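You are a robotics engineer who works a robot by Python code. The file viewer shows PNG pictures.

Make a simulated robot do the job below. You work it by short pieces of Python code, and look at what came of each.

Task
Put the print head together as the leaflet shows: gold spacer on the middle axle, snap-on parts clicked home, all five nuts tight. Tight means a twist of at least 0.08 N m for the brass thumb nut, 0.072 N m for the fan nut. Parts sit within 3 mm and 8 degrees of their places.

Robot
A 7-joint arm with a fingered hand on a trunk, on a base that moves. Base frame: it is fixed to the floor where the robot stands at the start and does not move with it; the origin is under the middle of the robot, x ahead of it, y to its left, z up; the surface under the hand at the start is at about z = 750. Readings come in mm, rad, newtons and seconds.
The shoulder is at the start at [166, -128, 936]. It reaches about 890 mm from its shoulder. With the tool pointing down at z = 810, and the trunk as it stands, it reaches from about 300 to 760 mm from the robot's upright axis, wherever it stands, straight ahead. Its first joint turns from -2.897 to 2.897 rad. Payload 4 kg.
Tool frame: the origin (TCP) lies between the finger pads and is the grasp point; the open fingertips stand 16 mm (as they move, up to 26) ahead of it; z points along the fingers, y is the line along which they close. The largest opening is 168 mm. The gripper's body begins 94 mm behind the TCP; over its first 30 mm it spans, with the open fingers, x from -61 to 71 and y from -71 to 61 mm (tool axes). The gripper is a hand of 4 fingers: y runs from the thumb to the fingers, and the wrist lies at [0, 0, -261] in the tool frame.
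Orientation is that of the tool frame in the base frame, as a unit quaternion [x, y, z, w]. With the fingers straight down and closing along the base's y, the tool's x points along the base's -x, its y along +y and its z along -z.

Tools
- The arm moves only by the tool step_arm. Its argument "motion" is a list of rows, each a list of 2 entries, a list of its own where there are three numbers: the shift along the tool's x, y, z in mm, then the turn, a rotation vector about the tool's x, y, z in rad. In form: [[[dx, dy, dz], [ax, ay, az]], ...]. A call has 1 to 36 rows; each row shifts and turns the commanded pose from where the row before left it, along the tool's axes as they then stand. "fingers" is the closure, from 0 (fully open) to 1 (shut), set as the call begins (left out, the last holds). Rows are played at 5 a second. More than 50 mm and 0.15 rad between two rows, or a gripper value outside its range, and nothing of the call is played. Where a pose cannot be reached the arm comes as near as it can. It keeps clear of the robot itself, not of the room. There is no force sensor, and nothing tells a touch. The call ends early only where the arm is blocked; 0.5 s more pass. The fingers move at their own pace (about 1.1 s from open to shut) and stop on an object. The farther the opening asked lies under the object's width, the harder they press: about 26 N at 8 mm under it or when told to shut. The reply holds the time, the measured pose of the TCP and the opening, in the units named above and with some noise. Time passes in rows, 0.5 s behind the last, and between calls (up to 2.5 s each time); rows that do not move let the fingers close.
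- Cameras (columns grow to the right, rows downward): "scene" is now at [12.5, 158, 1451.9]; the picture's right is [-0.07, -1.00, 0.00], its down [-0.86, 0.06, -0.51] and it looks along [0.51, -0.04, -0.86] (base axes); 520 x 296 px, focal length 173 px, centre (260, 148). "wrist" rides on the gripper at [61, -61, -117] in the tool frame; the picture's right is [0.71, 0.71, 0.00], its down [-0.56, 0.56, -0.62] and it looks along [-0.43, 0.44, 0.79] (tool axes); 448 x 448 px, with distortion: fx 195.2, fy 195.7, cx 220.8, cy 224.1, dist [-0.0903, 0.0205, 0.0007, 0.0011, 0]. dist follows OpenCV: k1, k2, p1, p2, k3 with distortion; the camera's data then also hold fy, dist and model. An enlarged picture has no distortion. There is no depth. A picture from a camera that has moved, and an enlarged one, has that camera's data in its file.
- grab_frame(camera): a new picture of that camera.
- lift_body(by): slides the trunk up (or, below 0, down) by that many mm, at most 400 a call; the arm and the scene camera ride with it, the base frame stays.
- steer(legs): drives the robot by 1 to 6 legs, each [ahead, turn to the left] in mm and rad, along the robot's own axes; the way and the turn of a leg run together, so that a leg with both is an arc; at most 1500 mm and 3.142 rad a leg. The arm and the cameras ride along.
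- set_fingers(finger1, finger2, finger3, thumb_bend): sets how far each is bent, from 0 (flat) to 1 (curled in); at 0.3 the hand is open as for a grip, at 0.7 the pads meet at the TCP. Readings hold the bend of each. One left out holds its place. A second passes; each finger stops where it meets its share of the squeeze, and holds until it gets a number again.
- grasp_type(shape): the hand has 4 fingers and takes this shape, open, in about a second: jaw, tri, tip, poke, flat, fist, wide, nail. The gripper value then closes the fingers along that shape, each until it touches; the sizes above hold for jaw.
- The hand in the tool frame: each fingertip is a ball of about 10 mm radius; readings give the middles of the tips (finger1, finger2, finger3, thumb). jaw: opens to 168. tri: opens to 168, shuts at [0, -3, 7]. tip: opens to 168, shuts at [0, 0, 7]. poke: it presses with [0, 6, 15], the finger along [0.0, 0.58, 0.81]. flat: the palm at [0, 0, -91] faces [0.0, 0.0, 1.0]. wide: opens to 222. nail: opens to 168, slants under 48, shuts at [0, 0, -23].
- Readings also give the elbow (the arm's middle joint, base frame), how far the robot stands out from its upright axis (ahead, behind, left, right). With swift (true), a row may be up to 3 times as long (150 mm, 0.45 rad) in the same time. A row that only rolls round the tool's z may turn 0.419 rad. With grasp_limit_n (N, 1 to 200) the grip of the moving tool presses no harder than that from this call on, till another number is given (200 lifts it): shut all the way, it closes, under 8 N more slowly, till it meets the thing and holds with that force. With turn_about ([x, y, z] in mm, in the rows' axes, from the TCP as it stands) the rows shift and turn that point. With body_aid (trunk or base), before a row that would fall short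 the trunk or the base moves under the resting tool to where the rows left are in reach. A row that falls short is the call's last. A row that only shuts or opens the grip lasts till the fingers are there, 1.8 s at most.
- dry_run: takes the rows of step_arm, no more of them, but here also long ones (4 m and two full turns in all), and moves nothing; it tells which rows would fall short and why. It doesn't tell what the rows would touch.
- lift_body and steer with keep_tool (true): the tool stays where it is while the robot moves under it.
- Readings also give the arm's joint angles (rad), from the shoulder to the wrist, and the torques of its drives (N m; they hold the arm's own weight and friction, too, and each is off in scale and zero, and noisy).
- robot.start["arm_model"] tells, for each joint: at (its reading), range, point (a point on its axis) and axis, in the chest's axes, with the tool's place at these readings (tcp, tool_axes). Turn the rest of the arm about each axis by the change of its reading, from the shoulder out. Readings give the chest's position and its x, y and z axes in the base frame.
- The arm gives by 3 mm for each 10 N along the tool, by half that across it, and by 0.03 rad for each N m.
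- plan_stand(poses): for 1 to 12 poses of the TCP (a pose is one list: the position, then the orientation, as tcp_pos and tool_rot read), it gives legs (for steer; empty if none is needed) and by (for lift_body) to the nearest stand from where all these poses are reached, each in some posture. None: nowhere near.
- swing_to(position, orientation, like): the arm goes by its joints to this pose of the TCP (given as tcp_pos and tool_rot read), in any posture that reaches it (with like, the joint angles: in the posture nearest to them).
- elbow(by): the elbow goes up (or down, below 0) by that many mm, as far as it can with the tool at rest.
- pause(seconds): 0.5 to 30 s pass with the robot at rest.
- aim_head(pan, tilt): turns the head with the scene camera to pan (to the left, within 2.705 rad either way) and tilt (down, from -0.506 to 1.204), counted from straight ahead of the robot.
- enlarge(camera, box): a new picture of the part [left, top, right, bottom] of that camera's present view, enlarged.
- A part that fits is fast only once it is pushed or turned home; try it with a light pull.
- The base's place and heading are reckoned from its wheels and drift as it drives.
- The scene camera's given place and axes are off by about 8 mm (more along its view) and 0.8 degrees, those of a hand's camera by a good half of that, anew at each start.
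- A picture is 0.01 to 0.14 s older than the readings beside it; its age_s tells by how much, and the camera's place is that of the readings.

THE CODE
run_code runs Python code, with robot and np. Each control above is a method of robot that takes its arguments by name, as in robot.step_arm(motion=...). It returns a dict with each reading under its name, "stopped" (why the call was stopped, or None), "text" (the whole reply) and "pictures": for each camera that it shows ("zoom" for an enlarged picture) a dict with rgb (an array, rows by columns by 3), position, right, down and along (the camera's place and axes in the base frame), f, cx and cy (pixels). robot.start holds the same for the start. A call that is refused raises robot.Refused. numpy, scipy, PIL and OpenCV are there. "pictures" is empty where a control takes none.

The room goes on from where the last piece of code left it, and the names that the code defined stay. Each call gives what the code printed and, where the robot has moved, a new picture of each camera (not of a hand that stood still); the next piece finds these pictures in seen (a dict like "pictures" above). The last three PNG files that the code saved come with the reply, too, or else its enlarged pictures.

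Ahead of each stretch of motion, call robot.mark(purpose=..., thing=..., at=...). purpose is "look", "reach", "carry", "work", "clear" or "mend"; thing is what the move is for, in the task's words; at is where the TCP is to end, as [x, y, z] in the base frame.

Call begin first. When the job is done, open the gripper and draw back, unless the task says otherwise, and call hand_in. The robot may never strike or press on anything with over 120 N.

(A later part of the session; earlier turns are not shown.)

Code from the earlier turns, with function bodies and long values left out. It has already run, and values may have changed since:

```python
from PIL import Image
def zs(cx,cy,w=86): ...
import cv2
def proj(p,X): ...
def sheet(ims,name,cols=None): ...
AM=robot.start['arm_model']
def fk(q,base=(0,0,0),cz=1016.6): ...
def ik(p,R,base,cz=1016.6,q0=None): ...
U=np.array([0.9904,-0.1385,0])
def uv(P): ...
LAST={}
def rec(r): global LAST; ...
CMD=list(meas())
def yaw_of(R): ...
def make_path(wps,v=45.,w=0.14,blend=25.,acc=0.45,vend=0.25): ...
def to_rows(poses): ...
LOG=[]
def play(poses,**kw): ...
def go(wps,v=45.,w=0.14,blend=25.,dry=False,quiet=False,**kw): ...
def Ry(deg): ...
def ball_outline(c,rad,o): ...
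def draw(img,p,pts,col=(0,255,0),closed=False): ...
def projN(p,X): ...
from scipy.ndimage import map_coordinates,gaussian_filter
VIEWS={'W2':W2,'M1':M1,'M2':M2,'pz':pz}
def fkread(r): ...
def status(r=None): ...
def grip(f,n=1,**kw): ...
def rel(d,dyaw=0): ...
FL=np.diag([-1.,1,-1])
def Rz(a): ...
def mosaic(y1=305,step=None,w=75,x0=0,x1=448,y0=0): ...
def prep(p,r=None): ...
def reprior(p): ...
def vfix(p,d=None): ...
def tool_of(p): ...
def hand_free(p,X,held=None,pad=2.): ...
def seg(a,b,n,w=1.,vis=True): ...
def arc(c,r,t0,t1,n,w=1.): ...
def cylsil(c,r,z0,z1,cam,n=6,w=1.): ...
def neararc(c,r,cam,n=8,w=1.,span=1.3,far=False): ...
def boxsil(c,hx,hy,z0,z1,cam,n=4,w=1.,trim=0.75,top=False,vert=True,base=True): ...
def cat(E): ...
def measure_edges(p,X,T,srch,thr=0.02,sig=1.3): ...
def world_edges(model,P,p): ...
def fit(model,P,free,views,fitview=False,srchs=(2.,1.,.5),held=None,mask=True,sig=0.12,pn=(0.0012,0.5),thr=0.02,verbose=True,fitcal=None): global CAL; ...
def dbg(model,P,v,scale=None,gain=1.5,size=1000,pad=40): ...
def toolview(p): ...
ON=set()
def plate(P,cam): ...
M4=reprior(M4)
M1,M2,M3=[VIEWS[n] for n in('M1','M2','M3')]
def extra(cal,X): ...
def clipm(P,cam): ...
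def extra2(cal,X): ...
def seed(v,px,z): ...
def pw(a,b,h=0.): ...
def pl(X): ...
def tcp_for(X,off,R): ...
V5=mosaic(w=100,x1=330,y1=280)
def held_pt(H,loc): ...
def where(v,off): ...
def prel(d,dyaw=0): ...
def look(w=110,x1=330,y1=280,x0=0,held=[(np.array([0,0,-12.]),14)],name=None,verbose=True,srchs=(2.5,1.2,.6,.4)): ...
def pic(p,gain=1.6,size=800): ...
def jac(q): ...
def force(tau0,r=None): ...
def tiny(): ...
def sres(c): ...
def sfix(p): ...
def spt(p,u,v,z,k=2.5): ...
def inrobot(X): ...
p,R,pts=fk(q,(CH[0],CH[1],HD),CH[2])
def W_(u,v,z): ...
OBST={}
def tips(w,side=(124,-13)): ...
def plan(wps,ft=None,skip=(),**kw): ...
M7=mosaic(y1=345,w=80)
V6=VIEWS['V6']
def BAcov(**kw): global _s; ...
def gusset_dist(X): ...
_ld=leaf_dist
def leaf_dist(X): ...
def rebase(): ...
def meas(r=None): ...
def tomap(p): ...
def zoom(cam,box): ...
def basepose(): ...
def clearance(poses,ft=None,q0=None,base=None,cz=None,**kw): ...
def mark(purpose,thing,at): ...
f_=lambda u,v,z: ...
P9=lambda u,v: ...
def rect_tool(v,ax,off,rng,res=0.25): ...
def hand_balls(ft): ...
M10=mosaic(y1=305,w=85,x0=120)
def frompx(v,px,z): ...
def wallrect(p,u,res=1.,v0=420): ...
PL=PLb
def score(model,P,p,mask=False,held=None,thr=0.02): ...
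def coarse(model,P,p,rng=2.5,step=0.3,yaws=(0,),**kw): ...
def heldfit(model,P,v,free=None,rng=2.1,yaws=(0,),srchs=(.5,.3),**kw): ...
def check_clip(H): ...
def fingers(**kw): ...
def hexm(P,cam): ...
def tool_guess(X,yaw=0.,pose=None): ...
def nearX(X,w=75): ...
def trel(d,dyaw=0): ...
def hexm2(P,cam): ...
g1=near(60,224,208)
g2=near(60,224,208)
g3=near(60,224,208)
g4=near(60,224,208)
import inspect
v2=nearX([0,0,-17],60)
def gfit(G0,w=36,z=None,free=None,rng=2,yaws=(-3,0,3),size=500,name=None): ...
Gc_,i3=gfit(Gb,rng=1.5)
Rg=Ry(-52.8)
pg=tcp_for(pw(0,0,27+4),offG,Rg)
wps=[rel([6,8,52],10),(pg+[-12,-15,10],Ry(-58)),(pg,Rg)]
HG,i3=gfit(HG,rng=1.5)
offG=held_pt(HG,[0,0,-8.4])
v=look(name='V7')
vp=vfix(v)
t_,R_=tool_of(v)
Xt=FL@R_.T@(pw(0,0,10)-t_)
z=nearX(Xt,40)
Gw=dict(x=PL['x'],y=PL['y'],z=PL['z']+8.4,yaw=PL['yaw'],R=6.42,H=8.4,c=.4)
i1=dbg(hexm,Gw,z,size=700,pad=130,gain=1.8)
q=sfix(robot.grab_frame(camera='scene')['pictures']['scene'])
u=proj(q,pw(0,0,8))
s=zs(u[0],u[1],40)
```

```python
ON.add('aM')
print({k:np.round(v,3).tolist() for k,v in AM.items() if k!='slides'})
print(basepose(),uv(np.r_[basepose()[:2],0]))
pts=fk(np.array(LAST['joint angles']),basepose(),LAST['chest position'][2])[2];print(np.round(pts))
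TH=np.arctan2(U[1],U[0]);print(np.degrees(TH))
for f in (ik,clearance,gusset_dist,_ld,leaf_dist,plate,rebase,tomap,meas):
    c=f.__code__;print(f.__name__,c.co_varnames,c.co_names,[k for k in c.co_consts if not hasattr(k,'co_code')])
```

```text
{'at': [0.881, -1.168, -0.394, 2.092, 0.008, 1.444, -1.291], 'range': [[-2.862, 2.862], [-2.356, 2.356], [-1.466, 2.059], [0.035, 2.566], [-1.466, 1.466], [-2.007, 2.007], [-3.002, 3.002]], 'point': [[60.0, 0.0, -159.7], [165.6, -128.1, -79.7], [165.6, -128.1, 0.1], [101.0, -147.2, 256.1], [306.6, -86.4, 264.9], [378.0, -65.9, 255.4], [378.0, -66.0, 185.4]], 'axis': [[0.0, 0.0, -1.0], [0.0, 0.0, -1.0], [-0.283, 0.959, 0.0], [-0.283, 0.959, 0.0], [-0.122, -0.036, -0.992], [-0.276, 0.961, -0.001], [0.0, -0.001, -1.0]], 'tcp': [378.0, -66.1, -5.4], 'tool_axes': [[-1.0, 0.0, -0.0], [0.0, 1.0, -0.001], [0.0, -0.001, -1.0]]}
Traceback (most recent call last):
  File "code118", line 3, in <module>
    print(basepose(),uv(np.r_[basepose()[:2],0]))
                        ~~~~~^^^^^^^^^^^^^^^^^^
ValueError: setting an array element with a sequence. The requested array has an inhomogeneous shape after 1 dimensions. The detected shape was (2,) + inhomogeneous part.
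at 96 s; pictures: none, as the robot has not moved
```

```python
print(basepose())
TH=np.arctan2(U[1],U[0]);print(np.degrees(TH))
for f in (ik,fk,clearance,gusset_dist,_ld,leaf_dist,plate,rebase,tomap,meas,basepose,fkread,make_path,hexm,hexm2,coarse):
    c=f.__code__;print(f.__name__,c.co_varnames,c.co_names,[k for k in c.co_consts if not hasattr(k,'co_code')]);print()
```

```text
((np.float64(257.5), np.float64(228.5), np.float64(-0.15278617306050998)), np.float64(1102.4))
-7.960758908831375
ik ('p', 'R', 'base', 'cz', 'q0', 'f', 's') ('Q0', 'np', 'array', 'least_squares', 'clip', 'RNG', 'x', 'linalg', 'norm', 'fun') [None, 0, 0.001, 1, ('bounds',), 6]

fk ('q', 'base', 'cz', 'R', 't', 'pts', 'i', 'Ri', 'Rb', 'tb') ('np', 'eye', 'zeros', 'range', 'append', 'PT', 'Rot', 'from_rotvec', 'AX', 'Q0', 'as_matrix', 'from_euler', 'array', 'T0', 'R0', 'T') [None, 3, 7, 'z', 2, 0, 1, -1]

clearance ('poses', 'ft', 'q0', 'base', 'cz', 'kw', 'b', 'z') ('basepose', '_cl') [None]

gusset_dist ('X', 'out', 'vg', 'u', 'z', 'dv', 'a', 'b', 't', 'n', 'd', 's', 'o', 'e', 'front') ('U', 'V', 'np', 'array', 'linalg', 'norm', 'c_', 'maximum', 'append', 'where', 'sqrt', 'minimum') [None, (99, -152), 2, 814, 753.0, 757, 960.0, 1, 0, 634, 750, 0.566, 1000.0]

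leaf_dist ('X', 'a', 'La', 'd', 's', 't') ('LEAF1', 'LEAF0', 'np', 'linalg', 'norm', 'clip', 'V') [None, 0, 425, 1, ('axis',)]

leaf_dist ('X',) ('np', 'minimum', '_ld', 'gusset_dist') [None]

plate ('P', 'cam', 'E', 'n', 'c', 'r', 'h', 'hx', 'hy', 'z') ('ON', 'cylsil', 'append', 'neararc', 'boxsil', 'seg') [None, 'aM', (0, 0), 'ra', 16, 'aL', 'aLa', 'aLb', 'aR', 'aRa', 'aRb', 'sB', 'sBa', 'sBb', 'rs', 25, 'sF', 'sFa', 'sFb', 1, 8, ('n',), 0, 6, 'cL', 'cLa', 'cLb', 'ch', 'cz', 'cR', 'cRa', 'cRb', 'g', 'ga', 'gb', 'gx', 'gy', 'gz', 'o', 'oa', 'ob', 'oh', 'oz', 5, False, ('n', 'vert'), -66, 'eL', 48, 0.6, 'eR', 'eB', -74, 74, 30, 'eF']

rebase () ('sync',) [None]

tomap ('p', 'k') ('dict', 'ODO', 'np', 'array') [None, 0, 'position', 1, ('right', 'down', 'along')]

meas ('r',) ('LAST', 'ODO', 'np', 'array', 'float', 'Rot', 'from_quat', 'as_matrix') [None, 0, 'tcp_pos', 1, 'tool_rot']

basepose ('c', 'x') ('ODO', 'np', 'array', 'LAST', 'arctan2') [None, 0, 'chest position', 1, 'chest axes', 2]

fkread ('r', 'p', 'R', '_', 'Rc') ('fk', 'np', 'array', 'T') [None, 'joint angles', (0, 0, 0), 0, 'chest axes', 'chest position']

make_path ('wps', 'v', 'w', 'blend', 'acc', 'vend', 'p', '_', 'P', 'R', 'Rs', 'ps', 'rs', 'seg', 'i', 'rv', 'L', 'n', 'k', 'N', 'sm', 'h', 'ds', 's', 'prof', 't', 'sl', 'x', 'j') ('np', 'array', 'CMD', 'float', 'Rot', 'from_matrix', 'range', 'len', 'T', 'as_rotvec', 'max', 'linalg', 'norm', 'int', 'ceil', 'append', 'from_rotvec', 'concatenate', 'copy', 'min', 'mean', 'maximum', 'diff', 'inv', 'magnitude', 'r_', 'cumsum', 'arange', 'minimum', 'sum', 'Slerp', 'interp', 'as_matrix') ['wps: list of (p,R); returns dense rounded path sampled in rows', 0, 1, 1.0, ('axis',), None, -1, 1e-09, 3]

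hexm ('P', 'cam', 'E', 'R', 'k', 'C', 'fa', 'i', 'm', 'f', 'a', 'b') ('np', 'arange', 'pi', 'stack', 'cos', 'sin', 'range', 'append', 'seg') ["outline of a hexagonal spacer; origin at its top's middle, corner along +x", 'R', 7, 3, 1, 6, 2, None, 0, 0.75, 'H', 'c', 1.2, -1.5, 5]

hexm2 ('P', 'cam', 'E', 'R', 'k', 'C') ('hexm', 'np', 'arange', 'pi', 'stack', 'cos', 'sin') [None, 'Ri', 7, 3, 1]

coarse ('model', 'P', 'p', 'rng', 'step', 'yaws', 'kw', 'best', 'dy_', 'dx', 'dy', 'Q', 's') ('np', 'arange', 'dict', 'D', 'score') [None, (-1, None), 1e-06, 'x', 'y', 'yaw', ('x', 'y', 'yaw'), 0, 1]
at 96 s; pictures: none, as the robot has not moved
```

```python
for l in LOG: print(l[0],np.round(l[3][0]).astype(int),'yaw %.0f'%np.degrees(yaw_of(l[3][1])),np.round(l[4],2).tolist())
```

```text
11.8 [567 160 901] yaw 20 [0.8, -1.2, -0.13, 2.26, 0.0, 1.01, -1.69]
13.2 [589 171 809] yaw 33 [0.76, -1.17, 0.15, 2.32, 0.0, 0.68, -1.9]
14.5 [594 175 768] yaw 34 [0.75, -1.15, 0.28, 2.33, -0.01, 0.53, -1.91]
16.3 [594 174 768] yaw 34 [0.75, -1.15, 0.28, 2.33, -0.01, 0.53, -1.92]
17.6 [592 174 799] yaw 34 [0.75, -1.15, 0.18, 2.31, -0.01, 0.64, -1.91]
20.1 [496 -73 860] yaw 3 [1.25, -0.89, 0.05, 2.21, 0.01, 0.88, -2.14]
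21.4 [493 -71 804] yaw 4 [1.25, -0.89, 0.18, 2.3, -0.0, 0.66, -2.15]
22.9 [495 -70 792] yaw 4 [1.25, -0.88, 0.22, 2.3, -0.0, 0.62, -2.15]
23.8 [495 -71 792] yaw 4 [1.25, -0.88, 0.22, 2.3, -0.01, 0.62, -2.15]
24.8 [494 -70 794] yaw 4 [1.25, -0.88, 0.21, 2.3, -0.0, 0.63, -2.15]
25.4 [493 -71 793] yaw 4 [1.25, -0.88, 0.21, 2.3, -0.0, 0.63, -2.15]
26.7 [495 -70 794] yaw 4 [1.25, -0.88, 0.21, 2.3, -0.0, 0.63, -2.15]
30.3 [643 283 879] yaw -91 [0.28, -0.83, 0.04, 2.14, -0.0, 0.95, 0.42]
35.1 [ 844  173 1043] yaw -140 [0.26, -0.46, 0.22, 1.65, -0.02, 1.27, 0.94]
38.4 [871  71 820] yaw -91 [0.51, -0.55, 0.78, 1.64, 0.0, 0.73, -0.09]
39.9 [885  70 766] yaw -86 [0.48, -0.52, 0.94, 1.54, 0.0, 0.66, -0.19]
41.3 [885  70 766] yaw -86 [0.49, -0.52, 0.94, 1.54, 0.0, 0.66, -0.19]
42.4 [882  72 792] yaw -86 [0.49, -0.53, 0.87, 1.58, 0.0, 0.7, -0.19]
47.4 [ 501 -207  800] yaw -87 [1.77, -1.08, 0.65, 1.96, 0.0, 0.52, -0.89]
48.4 [ 502 -204  798] yaw -87 [1.76, -1.08, 0.66, 1.97, 0.0, 0.52, -0.89]
49.4 [ 503 -206  792] yaw -87 [1.76, -1.08, 0.68, 1.96, 0.0, 0.5, -0.89]
50.4 [ 502 -205  792] yaw -87 [1.76, -1.08, 0.68, 1.96, 0.0, 0.5, -0.89]
51.5 [ 504 -206  792] yaw -87 [1.76, -1.07, 0.68, 1.96, 0.0, 0.5, -0.89]
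52.9 [ 503 -205  795] yaw -87 [1.76, -1.07, 0.67, 1.96, 0.0, 0.5, -0.89]
54.2 [ 502 -207  852] yaw -87 [1.82, -1.14, 0.53, 1.94, 0.0, 0.67, -0.89]
56.8 [ 402 -267  810] yaw -75 [1.94, -0.98, 0.69, 1.86, -0.0, 0.6, -1.38]
60.9 [ 396 -270  808] yaw -75 [1.95, -0.97, 0.69, 1.86, -0.0, 0.59, -1.4]
63.3 [ 400 -270  772] yaw -75 [1.93, -0.95, 0.8, 1.84, -0.0, 0.51, -1.4]
64.3 [ 401 -272  767] yaw -75 [1.92, -0.95, 0.81, 1.83, -0.0, 0.5, -1.4]
65.1 [ 401 -271  768] yaw -75 [1.92, -0.95, 0.81, 1.83, 0.0, 0.5, -1.4]
66.6 [ 401 -272  787] yaw -75 [1.94, -0.97, 0.75, 1.84, -0.0, 0.56, -1.39]
67.9 [ 402 -270  773] yaw -75 [1.94, -0.97, 0.79, 1.83, -0.0, 0.52, -1.39]
68.6 [ 400 -269  772] yaw -75 [1.94, -0.96, 0.79, 1.83, -0.0, 0.52, -1.39]
70.1 [ 402 -269  771] yaw -75 [1.94, -0.96, 0.8, 1.83, -0.0, 0.52, -1.39]
71.6 [ 397 -270  768] yaw -83 [1.93, -0.95, 0.8, 1.85, 0.0, 0.5, -1.26]
73.7 [ 397 -270  768] yaw -83 [1.93, -0.95, 0.8, 1.85, 0.0, 0.5, -1.26]
75.2 [ 397 -271  782] yaw -83 [1.93, -0.94, 0.76, 1.86, 0.0, 0.52, -1.26]
76.4 [ 397 -271  777] yaw -83 [1.92, -0.94, 0.77, 1.86, 0.0, 0.52, -1.26]
77.9 [ 397 -271  768] yaw -89 [1.91, -0.92, 0.79, 1.86, 0.0, 0.49, -1.16]
80.3 [ 396 -271  779] yaw -89 [1.91, -0.92, 0.75, 1.87, 0.0, 0.52, -1.17]
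82.9 [ 391 -269  768] yaw -93 [1.91, -0.9, 0.78, 1.88, 0.0, 0.48, -1.1]
87.2 [ 393 -271  771] yaw -93 [1.9, -0.9, 0.78, 1.88, 0.0, 0.49, -1.1]
88.3 [ 391 -272  773] yaw -93 [1.9, -0.9, 0.77, 1.88, 0.0, 0.49, -1.1]
89.2 [ 390 -271  778] yaw -93 [1.95, -0.96, 0.77, 1.85, 0.0, 0.52, -1.09]
90.2 [ 390 -271  778] yaw -93 [1.95, -0.96, 0.77, 1.85, 0.0, 0.52, -1.09]
91.3 [ 389 -271  769] yaw -100 [1.94, -0.94, 0.79, 1.85, 0.0, 0.49, -0.98]
91.7 [ 389 -271  768] yaw -100 [1.93, -0.94, 0.8, 1.85, 0.0, 0.49, -0.98]
92.5 [ 389 -271  769] yaw -100 [1.93, -0.94, 0.8, 1.85, 0.0, 0.49, -0.98]
93.7 [ 388 -272  778] yaw -100 [1.93, -0.94, 0.77, 1.86, 0.0, 0.51, -0.98]
95.7 [ 502 -136  821] yaw -52 [1.81, -1.27, 0.49, 2.17, -0.0, 0.49, -1.34]
at 96 s; pictures: none, as the robot has not moved
```

```python
print(LAST['fingertips'])
for k,(a,b,h) in dict(aM=(0,0,28),aL=(PL['aLa'],PL['aLb'],28),aR=(PL['aRa'],PL['aRb'],28),sB=(PL['sBa'],PL['sBb'],38),sF=(PL['sFa'],PL['sFb'],38)).items():
    X=pw(a,b,h);OBST[k]=(X[0],X[1],2.5,X[2]);print(k,np.round(uv(X)),a,b)
def dry(poses,base=None,short=True):
    """dry run of poses (map frame) as if the base stood at base=(x,y,heading)"""
    b0=basepose()[0]
    if base is not None:
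        Rb=Rz(b0[2]-base[2]);poses=[(Rb@(p-[base[0],base[1],0])+[b0[0],b0[1],0],Rb@R) for p,R in poses]
    t=robot.dry_run(motion=to_rows(poses))['text']
    return t.split('fingertips at')[0].strip() if short else t
S1=np.array([519.1,85.3,758])
for yaw in(-98,-120,-143):
    wps=[rel([0,3,22]),(S1+[0,-20,85],Ry(yaw)),(S1+[0,0,45],Ry(yaw)),(S1+[0,0,9],Ry(yaw))]
    print(yaw,dry(make_path(wps)));plan(wps,ft=tips(24),skip=('spacer1',))
```

```text
[[117.6, -0.3, -7.9], [-0.2, 12.3, 5.1], [-118.5, -0.3, -7.9], [0.0, -13.0, 6.0]]
aM [515. -67. 802.] 0 0
aL [545. -16. 802.] 39.73009524488122 44.65827789972649
aR [ 563. -104.  802.] 39.984256043113504 -44.932328083344004
sB [474. -59. 812.] -38.98055885639941 16.04790414754954
sF [448. -97. 812.] -71.007468127628 -15.978414266834488
-98 every row is in reach
clear {'ik': (-0.0, 26), 'arm-leaf': (201.3, 26), 'hand-leaf': (59.4, 0), 'wall': (326.5, 0), 'table': (-2.5, 26), 'cL': (9.9, 26), 'guard': (3.8, 26), 'plate': (-2.2, 26), 'ynut2': (7.2, 26)} q [ 1.59 -1.87  0.54  2.49 -0.    0.11  0.27]
-120 every row is in reach
clear {'ik': (-0.0, 33), 'arm-leaf': (201.3, 33), 'hand-leaf': (59.4, 0), 'wall': (326.5, 0), 'table': (-2.5, 33), 'ynut2': (6.4, 33), 'guard': (8.4, 33)} q [ 1.59 -1.87  0.54  2.49 -0.    0.11  0.65]
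-143 every row is in reach
clear {'ik': (-0.0, 40), 'arm-leaf': (201.3, 40), 'hand-leaf': (59.4, 0), 'wall': (326.5, 0), 'table': (-2.5, 40)} q [ 1.58 -1.86  0.54  2.5  -0.    0.1   1.05]
at 96 s; pictures: scene, wrist
```

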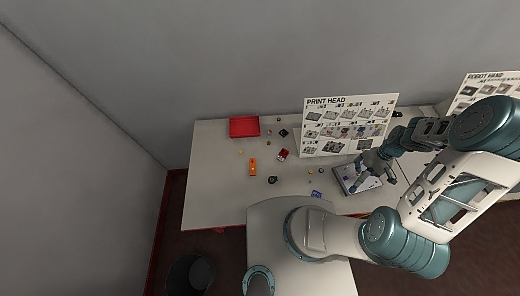

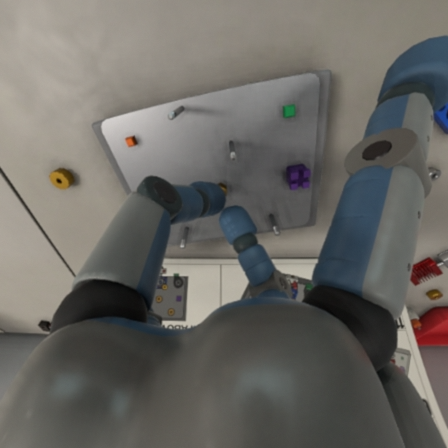

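```python
def cylm(P,cam):
    """round part; origin at the middle of its top"""
    R=P['R'];c=P.get('c',0.4);H=P['H'];E=[]
    E.append(neararc((0,0,-c),R-0.3*c,cam,n=14,span=1.35,far=True))
    E.append(neararc((0,0,-H+c*.5),R-0.15*c,cam,n=14,span=1.35))
    E+=cylsil((0,0),R,-H+1,-1,cam,n=4)
    return E
def tcp_est(n=1):
    return (meas()[0]+fkread(LAST)[0])/2
def tfit(model,P0,w=36,free=None,rng=2.5,step=0.25,yaws=(0,),size=600,srchs=(.7,.35,.2),gain=1.3,dz=-3,mask=False):
    vv=nearX([P0['x'],P0['y'],P0['z']+dz],w);tv=toolview(vv)
    Pc=coarse(model,P0,tv,rng=rng,step=step,yaws=np.radians(yaws)) if rng else P0
    Pf=fit(model,Pc,free or dict(x=3,y=3,z=1),[tv],srchs=srchs,mask=mask)
    return Pf,dbg(model,Pf,tv,size=size,gain=gain,pad=100)
CMD[0]=CMD[0]+[0,1.5,-1.5]
pS=S1+[0,0,21];RS=Ry(-135)
wps=[rel([0,3,22]),(S1+[0,-20,80],Ry(-130)),(pS,RS)]
plan(wps,ft=tips(22),skip=('spacer1',))
mark('reach','grey spacer',pS)
go(wps,fingers=0.87)
P0=dict(tool_guess(S1,pose=(tcp_est(),meas()[1])),R=6.4,H=8.2,c=.5,yaw=0);print(P0)
SP,i1=tfit(cylm,P0,w=40,rng=3.5,free=dict(x=3,y=3,R=.5,H=1));i1.save('a.png')
```

```text
clear {'ik': (-0.0, 34), 'arm-leaf': (207.2, 34), 'hand-leaf': (58.9, 0), 'wall': (326.7, 0), 'table': (9.5, 34)} q [ 1.59 -1.87  0.49  2.51 -0.    0.15  0.91]
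t 99.3 tcp [518.7  84.2 778.7] err [-0.4 -1.1 -0.3] roterr mrad [-3. -3.  0.] yaw -135.0 w 22.2
   q [1.822, -2.042, 0.553, 2.368, 0.003, 0.216, 0.85] tau [0.57, -0.54, -11.12, -1.5, -0.19, -0.17, -0.06] cz 1106.5 tips [0.1, 20.0, 7.5] [0.3, -21.0, 7.3]
{'x': np.float64(-1.1842460424750607), 'y': np.float64(-0.8599994289728745), 'z': np.float64(-20.543699473802715), 'yaw': 0, 'rx': 0, 'ry': 0, 'R': 6.4, 'H': 8.2, 'c': 0.5}
  view 0 edges 35/36 inl 35 mad 0.021
   x=-2.57(0.05) y=1.18(0.06) R=6.47(0.04) H=8.89(0.23)
at 99 s; pictures: scene, wrist, a.png
```

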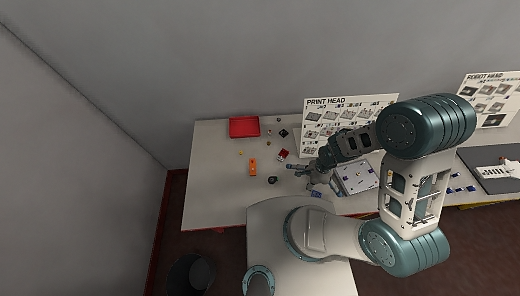

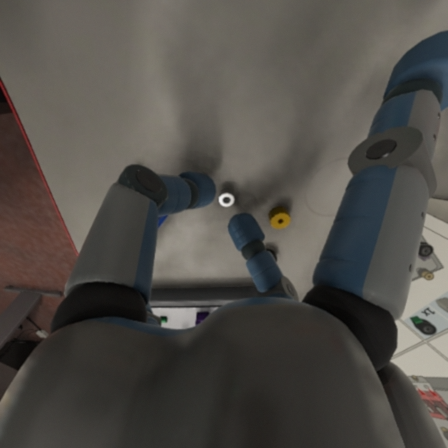

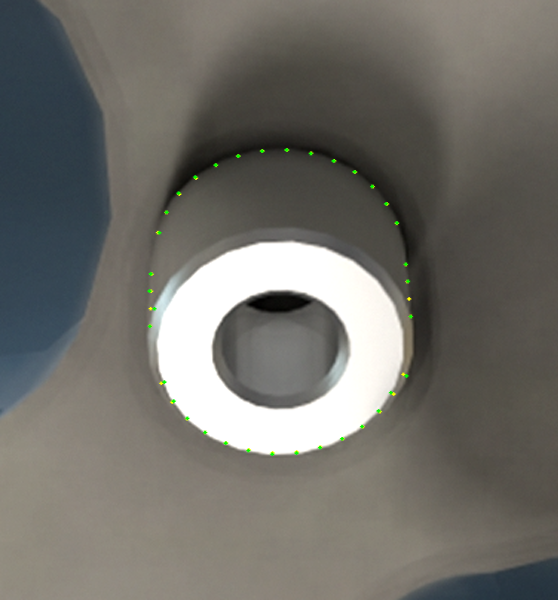

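```python
tau0=np.array(LAST['joint torques'])
tgt=trel([-2.5,1.3,-12.0]);mark('reach','grey spacer',tgt[0])
go([trel([-2.5,1.3,-5]),tgt],v=10,blend=3);print(force(tau0))
SP,i1=tfit(cylm,dict(SP,x=0,y=0,z=-9.5),rng=2,free=dict(x=3,y=3,z=2));i1.save('a.png')
```

```text
t 100.2 tcp [521.1  85.1 767.6] err [-0.7 -1.   0.6] roterr mrad [-2. -5.  3.] yaw -134.8 w 23.0
   q [1.81, -2.037, 0.597, 2.351, 0.003, 0.188, 0.857] tau [-0.57, -1.21, -9.76, -1.02, -0.57, -0.17, 0.03] cz 1106.7 tips [0.1, 20.0, 7.5] [0.6, -19.9, 6.0]
[ 0.022  1.283 -5.313]
  view 0 edges 35/36 inl 35 mad 0.028
   x=0.53(0.18) y=-0.66(0.18) z=-10.21(0.40)
at 100 s; pictures: scene, wrist, a.png
```

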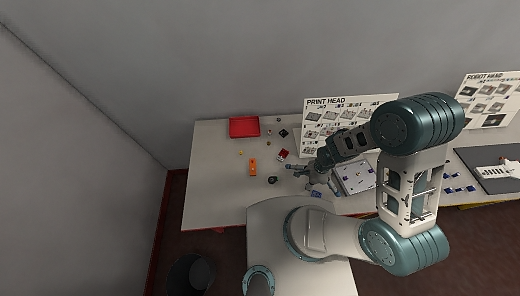

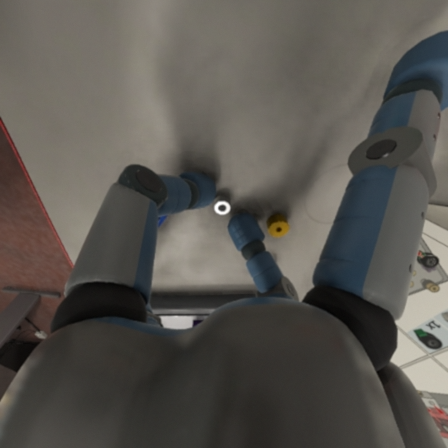

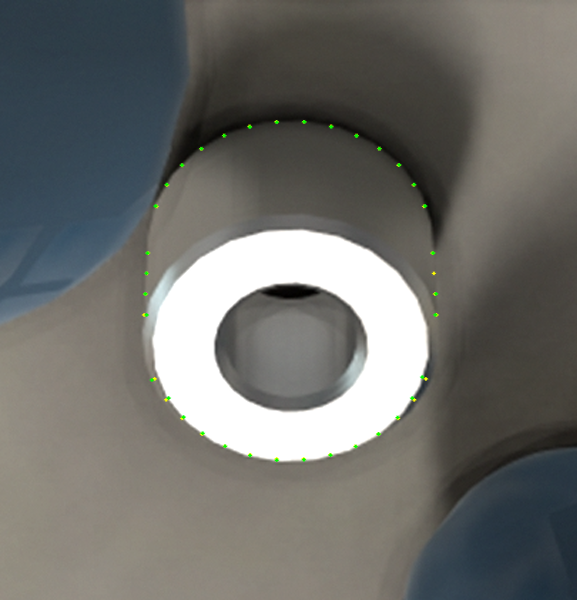

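```python
mark('work','grey spacer',CMD[0])
grip(1.0,3,grasp_limit_n=2.5);print(force(tau0),LAST['fingertips'])
SPa,i1=tfit(cylm,dict(SP,x=0.3,y=0),rng=1,free=dict(x=3,y=3,z=.3))
mark('carry','grey spacer',CMD[0]+[0,0,12])
play([rel([0,0,4]),rel([0,0,12])]);status();print(force(tau0),LAST['fingertips'])
SPb,i2=tfit(cylm,SPa,rng=1,free=dict(x=3,y=3,z=.3))
sheet([i1,i2],'a.png')
```

```text
t 101.3 tcp [521.7  85.9 767.6] err [-0.1 -0.2  0.6] roterr mrad [-4. -6.  3.] yaw -134.8 w 10.5
   q [1.81, -2.039, 0.597, 2.353, 0.003, 0.187, 0.857] tau [-0.06, -0.48, -9.49, -0.93, -0.29, 0.08, -0.07] cz 1106.5 tips [-0.3, 12.3, 6.0] [0.2, -13.9, 6.3]
[-0.717  0.284 -4.723] [[121.1, -0.2, -10.0], [-0.3, 12.3, 6.0], [-120.5, -0.8, -9.7], [0.2, -13.9, 6.3]]
  view 0 edges 21/36 inl 21 mad 0.034
   x=1.28(0.12) y=-0.16(0.15) z=-10.24(0.27)
t 102.2 tcp [520.3  86.2 777.5] err [-1.5  0.1 -1.5] roterr mrad [-1. -3.  5.] yaw -134.7 w 9.0
   q [1.806, -2.035, 0.553, 2.363, 0.002, 0.22, 0.857] tau [-0.21, -0.41, -11.09, -1.99, -0.06, -0.02, -0.02] cz 1106.5 tips [0.1, 10.5, 6.2] [0.6, -12.0, 6.1]
[-0.143 -0.314  1.149] [[117.8, -0.4, -7.8], [0.1, 10.5, 6.2], [-118.2, 0.5, -7.5], [0.6, -12.0, 6.1]]
  view 0 edges 4/36 inl 4 mad 0.025
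   x=0.29(0.18) y=0.59(0.21) z=-10.24(0.30)
at 102 s; pictures: scene, wrist, a.png
```

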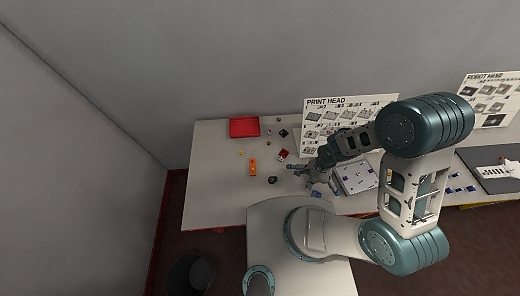

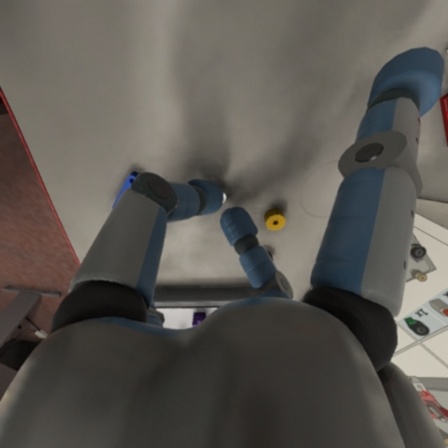

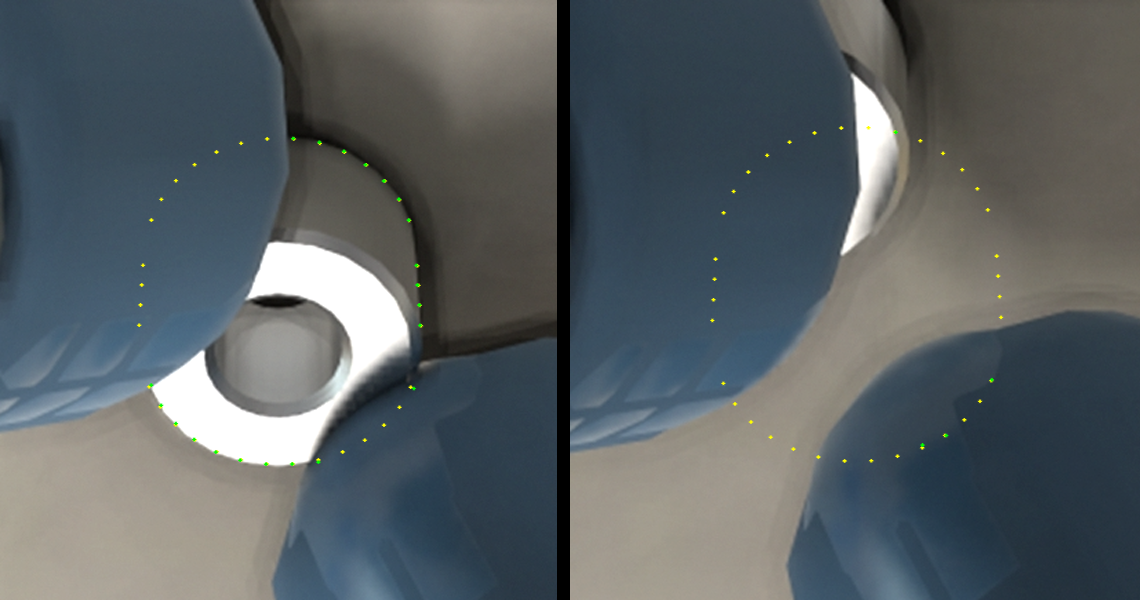

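```python
def gapline(p,z=-7.,x=0.):
    tv=toolview(p) if not p.get('tool') else p
    y=np.arange(-22,22,0.05);q=projN(tv,np.stack([x+0*y,y,z+0*y],1))[0]
    c=cv2.remap(tv['rgb'],q[None,:,0].astype(np.float32),q[None,:,1].astype(np.float32),cv2.INTER_LINEAR)[0].astype(float)
    b=gaussian_filter((c[:,2]-c[:,0])/(c.sum(1)+10),1.5);m=b>0.06;i0=np.argmin(abs(y-0.5))
    out=[];e=np.nonzero(m[1:]!=m[:-1])[0]
    return y[e].round(2)
now_=nearX([0,0,-12],50)
for n,p_ in dict(gold_a=a,gold_b=b,gold_c=c,open218=v2,now=now_,g1=g1,g2=g2,g3=g3,g4=g4).items():
    print(n,gapline(p_),p_.get('ft',np.zeros((4,3)))[[3,1],1])
pic(now_,size=600).save('a.png')
```

```text
Traceback (most recent call last):
  File "code125", line 10, in <module>
    print(n,gapline(p_),p_.get('ft',np.zeros((4,3)))[[3,1],1])
            ~~~~~~~^^^^
  File "code125", line 2, in gapline
    tv=toolview(p) if not p.get('tool') else p
                          ^^^^^
AttributeError: 'numpy.float64' object has no attribute 'get'
at 103 s; pictures: 699_zoom.png
```

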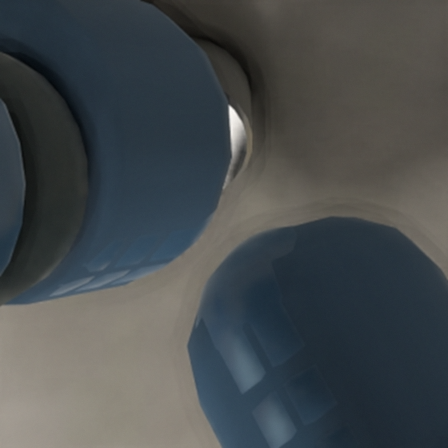

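```python
for n,p_ in dict(gold_c=c,open218=v2,now=now_,g1=g1,g2=g2,g3=g3,g4=g4,M3=M3,M4=M4,V5=V5,V6=V6,V7=VIEWS['V7'],M10=M10,M7=M7).items():
    print(n,gapline(p_),p_.get('ft',np.zeros((4,3)))[[3,1],1:].ravel())
def ov(p_,ys,z=-7.,size=600):
    tv=toolview(p_);img=np.clip(tv['rgb']*1.6,0,255).astype(np.uint8).copy()
    for y in ys: draw(img,tv,ball_outline(np.array([0,y,z]),10,tv['position']),closed=True)
    return Image.fromarray(img).resize((size,size))
sheet([ov(now_,(-10,10)),ov(v2,(-20.9,20.9)),ov(c,(-15,15))],'a.png',3)
```

```text
Traceback (most recent call last):
  File "code126", line 2, in <module>
    print(n,gapline(p_),p_.get('ft',np.zeros((4,3)))[[3,1],1:].ravel())
            ~~~~~~~^^^^
  File "code125", line 2, in gapline
    tv=toolview(p) if not p.get('tool') else p
                          ^^^^^
AttributeError: 'code' object has no attribute 'get'
at 103 s; pictures: none, as the robot has not moved
```

```python
for n,p_ in dict(open218=v2,now=now_,g1=g1,g2=g2,g3=g3,g4=g4,M3=M3,M4=M4,V5=V5,V6=V6,V7=VIEWS['V7'],M10=M10,M7=M7).items():
    print(n,gapline(p_),p_.get('ft',np.zeros((4,3)))[[3,1],1:].ravel())
def ov(p_,ys,z=-7.,size=600):
    tv=toolview(p_);img=np.clip(tv['rgb']*1.6,0,255).astype(np.uint8).copy()
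    for y in ys: draw(img,tv,ball_outline(np.array([0,y,z]),10,tv['position']),closed=True)
    return Image.fromarray(img).resize((size,size))
sheet([ov(now_,(-10,10)),ov(v2,(-20.9,20.9))],'a.png',3)
```

```text
open218 [-11.55   8.9 ] [-19.7   7.4  19.9   7.8]
now [-16.75  -3.15   0.2 ] [-12.    6.1  10.5   6.2]
g1 [-13.85  -3.05   4.9 ] [0. 0. 0. 0.]
g2 [-13.9   -1.35   4.5 ] [0. 0. 0. 0.]
g3 [-15.35  -1.75   3.05] [0. 0. 0. 0.]
g4 [-14.     0.55   1.  ] [0. 0. 0. 0.]
M3 [-16.1  -10.8  -10.6   -9.3    6.75  13.9 ] [0. 0. 0. 0.]
M4 [-21.2] [-14.2   4.9  14.2   5.6]
V5 [] [-14.2   4.9  14.    5.7]
V6 [] [-14.2   4.9  14.    5.7]
V7 [-20.5  -20.05 -19.05 -18.8  -14.8   -0.95  -0.45] [-13.    6.   12.3   5.1]
M10 [-14.1  11.9] [-22.4   6.8  22.9   7.3]
M7 [-15.5  13.7] [-23.6   6.1  25.7   6.1]
at 103 s; pictures: a.png
```

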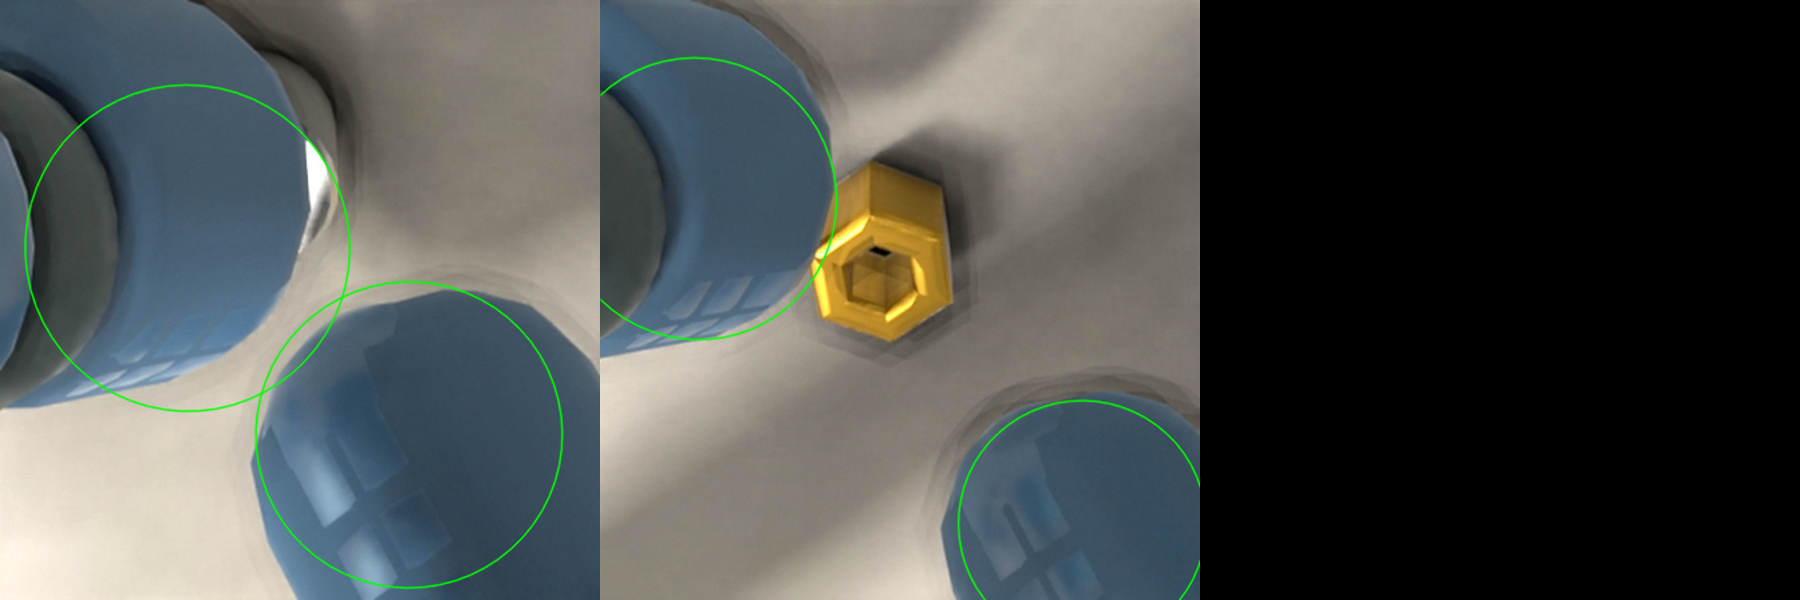

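```python
mark('mend','grey spacer',CMD[0])
grip(0.88,2,grasp_limit_n=5)
tau0=np.mean([LOG[-1][5],LOG[-2][5]],0)
SP,i1=tfit(cylm,dict(SP,x=1,y=-3,z=-20),w=40,rng=4,free=dict(x=3,y=3,z=2));i1.save('a.png')
print(gapline(nearX([0,0,-12],60)))
```

```text
t 103.7 tcp [520.4  86.2 777.7] err [-1.4  0.1 -1.3] roterr mrad [-1. -3.  5.] yaw -134.7 w 20.6
   q [1.806, -2.035, 0.553, 2.363, 0.002, 0.22, 0.857] tau [0.39, -0.4, -10.8, -1.9, -0.11, -0.08, -0.07] cz 1106.5 tips [0.4, 20.9, 5.9] [0.0, -19.7, 7.2]
  view 0 edges 23/36 inl 23 mad 0.027
   x=0.66(0.23) y=-5.01(0.26) z=-20.63(0.60)
[-10.55   8.75]
at 104 s; pictures: scene, wrist, a.png
```

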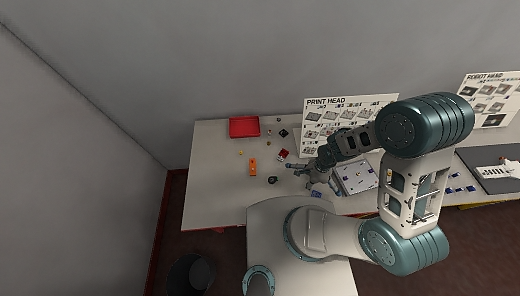

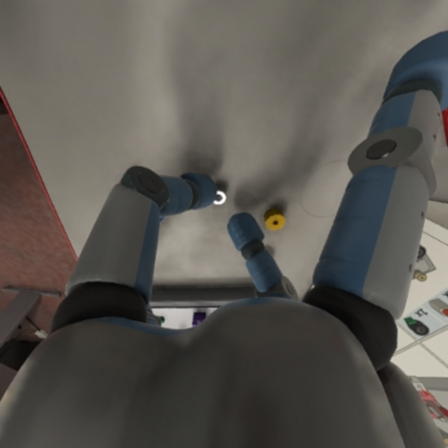

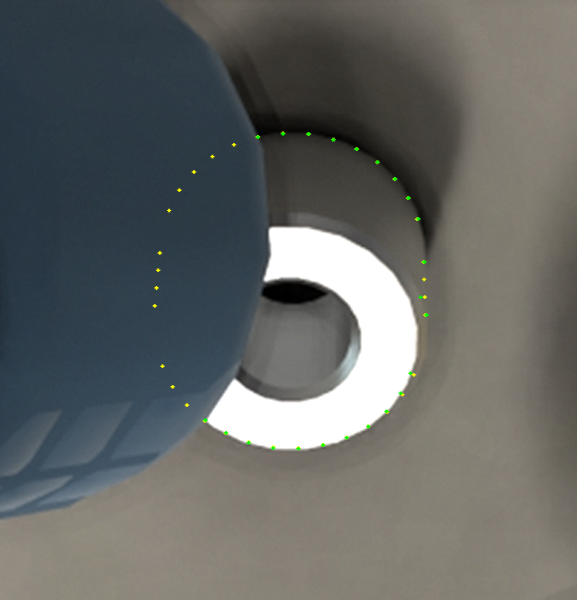

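```python
tgt=trel([0.2,-5.0,-11.2]);mark('reach','grey spacer',tgt[0])
go([trel([0.2,-5.0,-3]),tgt],v=10,blend=3);print(force(tau0))
SP,i1=tfit(cylm,dict(SP,x=0,y=0,z=-10.2),rng=2,free=dict(x=3,y=3,z=2))
i1.save('a.png')
```

```text
t 104.4 tcp [517.4  88.3 766.5] err [-0.7 -1.2 -1.3] roterr mrad [-2. -1.  5.] yaw -134.7 w 20.8
   q [1.805, -2.044, 0.59, 2.368, 0.002, 0.182, 0.869] tau [-0.11, -0.1, -10.21, -1.78, 0.02, -0.32, -0.06] cz 1106.6 tips [0.4, 20.9, 5.9] [0.5, -19.1, 5.9]
[ 0.921 -0.268 -4.467]
  view 0 edges 36/36 inl 36 mad 0.027
   x=-0.57(0.17) y=-0.04(0.18) z=-10.38(0.40)
at 104 s; pictures: scene, wrist, a.png
```

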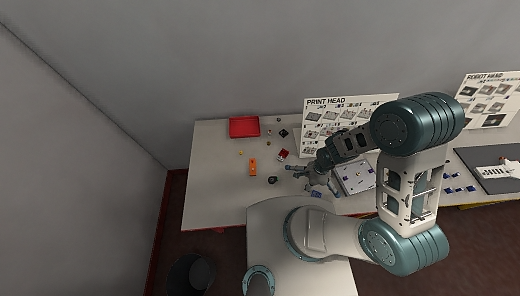

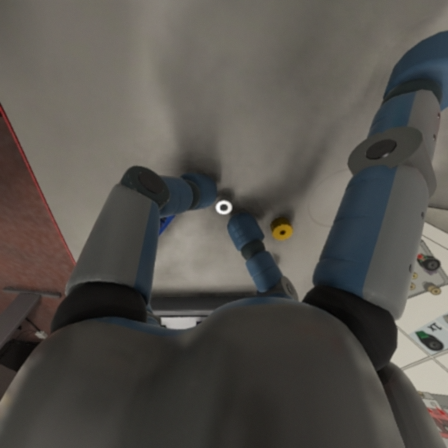

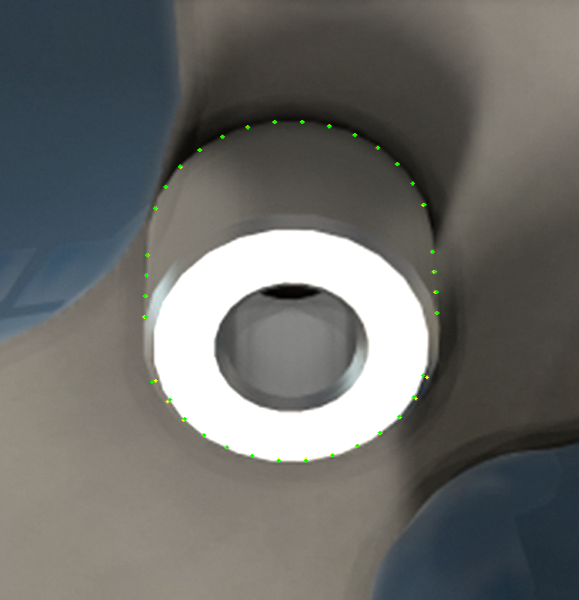

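```python
mark('work','grey spacer',CMD[0])
grip(0.937,1,grasp_limit_n=5);print(force(tau0),LAST['fingertips'])
SPa,i1=tfit(cylm,dict(SP),rng=1,free=dict(x=3,y=3))
pa=nearX([0,0,-12],60);print(gapline(pa))
sheet([i1,ov(pa,(-15.3,15.3))],'a.png')
```

```text
t 105.6 tcp [517.9  87.9 766. ] err [-0.2 -1.6 -1.8] roterr mrad [-1. -3.  5.] yaw -134.7 w 12.8
   q [1.805, -2.044, 0.592, 2.367, 0.002, 0.178, 0.867] tau [0.11, -0.57, -10.81, -1.24, -0.07, -0.04, -0.01] cz 1106.5 tips [0.0, 13.5, 5.1] [-1.2, -14.5, 6.1]
[-0.319 -0.046 -1.021] [[112.8, 0.3, -3.8], [0.0, 13.5, 5.1], [-112.5, 0.6, -3.7], [-1.2, -14.5, 6.1]]
  view 0 edges 20/36 inl 20 mad 0.029
   x=-0.24(0.04) y=0.13(0.06)
[-18.7   -3.85   2.4 ]
at 106 s; pictures: scene, wrist, a.png
```

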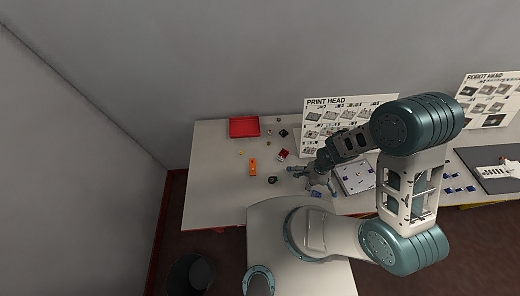

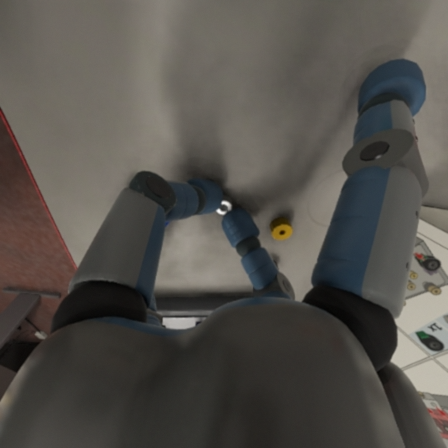

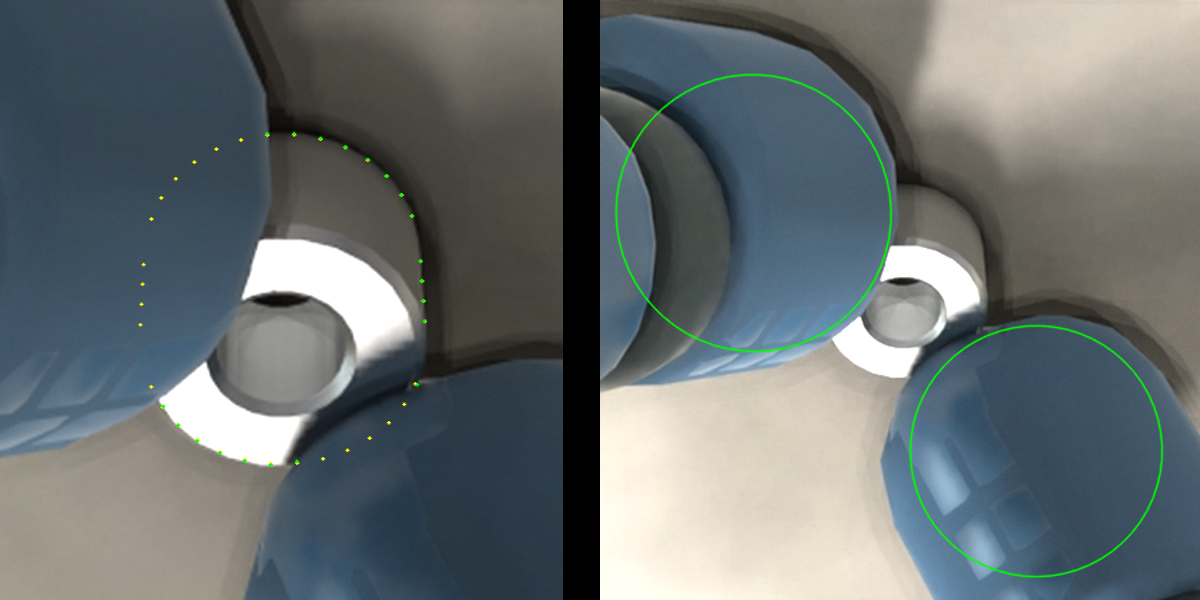

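```python
play([trel([0,0,-1.2]),trel([0,0,-1.2])],grasp_limit_n=1);status();print(force(tau0),LAST['fingertips'])
SPa,i1=tfit(cylm,dict(SP),rng=1,free=dict(x=3,y=3))
pb=nearX([0,0,-12],60);print(gapline(pb))
sheet([i1,ov(pb,(-15.3,15.3))],'a.png')
```

```text
t 106.5 tcp [516.9  86.9 767.1] err [-1.2 -2.6  0.5] roterr mrad [-1. -3.  5.] yaw -134.7 w 13.4
   q [1.805, -2.042, 0.593, 2.367, 0.002, 0.178, 0.867] tau [-0.01, -0.74, -10.0, -1.46, -0.19, -0.15, -0.03] cz 1106.5 tips [0.3, 13.9, 5.3] [-1.2, -14.5, 6.1]
[ 0.217  0.363 -4.372] [[115.1, -0.2, -5.4], [0.3, 13.9, 5.3], [-115.1, 0.1, -5.1], [-1.2, -14.5, 6.1]]
  view 0 edges 25/36 inl 25 mad 0.036
   x=-0.26(0.04) y=0.78(0.05)
[-18.5   -4.15   3.75]
at 107 s; pictures: scene, wrist, a.png
```

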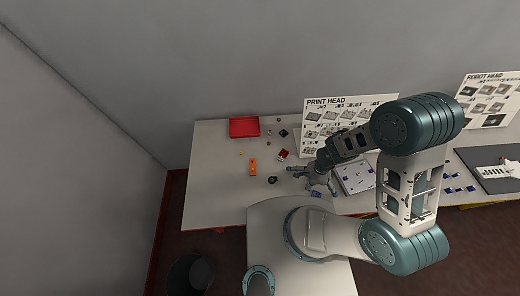

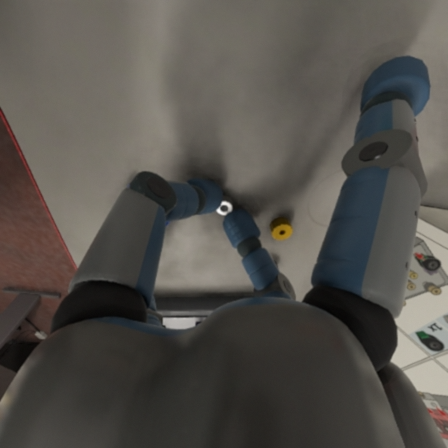

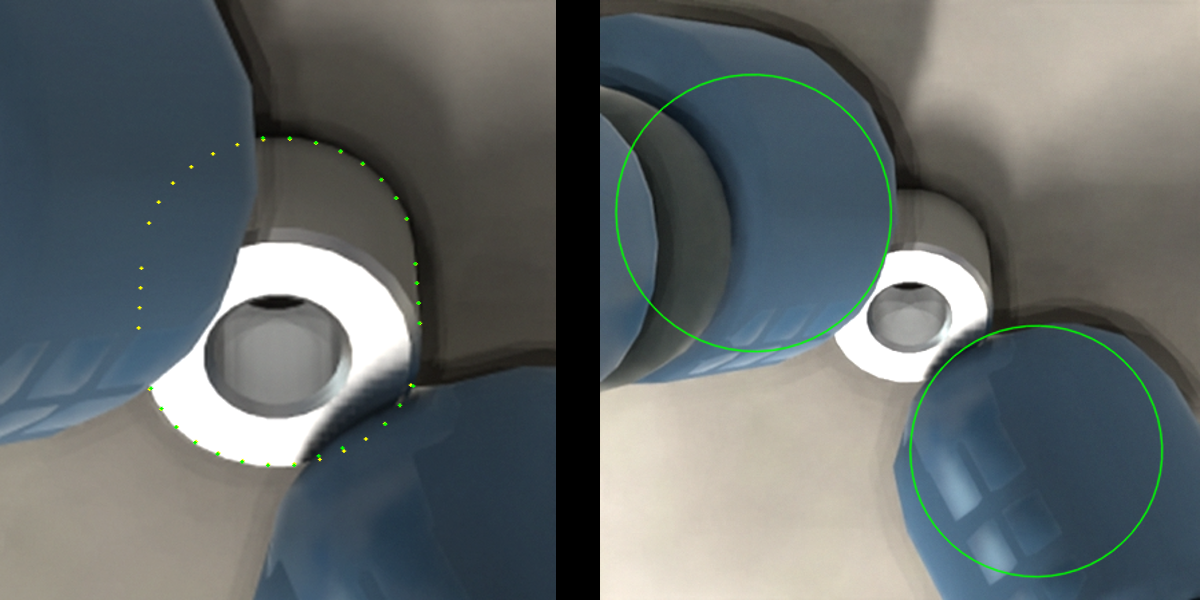

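```python
print(gapline(nearX([0,0,-12],60)))
rec(robot.pause(seconds=1.0));status();print(force(tau0),LAST['fingertips'])
SPa,i1=tfit(cylm,dict(SPa),rng=1,free=dict(x=3,y=3))
pb=nearX([0,0,-12],60);print(gapline(pb))
sheet([i1,ov(pb,(-15.3,15.3))],'a.png')
```

```text
[-18.55  -4.15   3.75]
t 107.5 tcp [517.   86.9 767.3] err [-1.1 -2.6  0.7] roterr mrad [-1. -3.  5.] yaw -134.7 w 12.9
   q [1.805, -2.042, 0.593, 2.367, 0.002, 0.178, 0.867] tau [0.03, -0.61, -9.78, -1.0, -0.29, 0.0, -0.06] cz 1106.5 tips [0.3, 13.9, 5.3] [-1.2, -14.5, 6.1]
[-0.442  0.58  -4.593] [[120.9, 0.2, -10.1], [0.3, 13.9, 5.3], [-121.1, 0.7, -10.4], [-1.2, -14.5, 6.1]]
  view 0 edges 25/36 inl 25 mad 0.044
   x=-0.25(0.04) y=0.75(0.05)
[-18.7  -4.4   3.8]
at 108 s; pictures: scene, wrist, a.png
```

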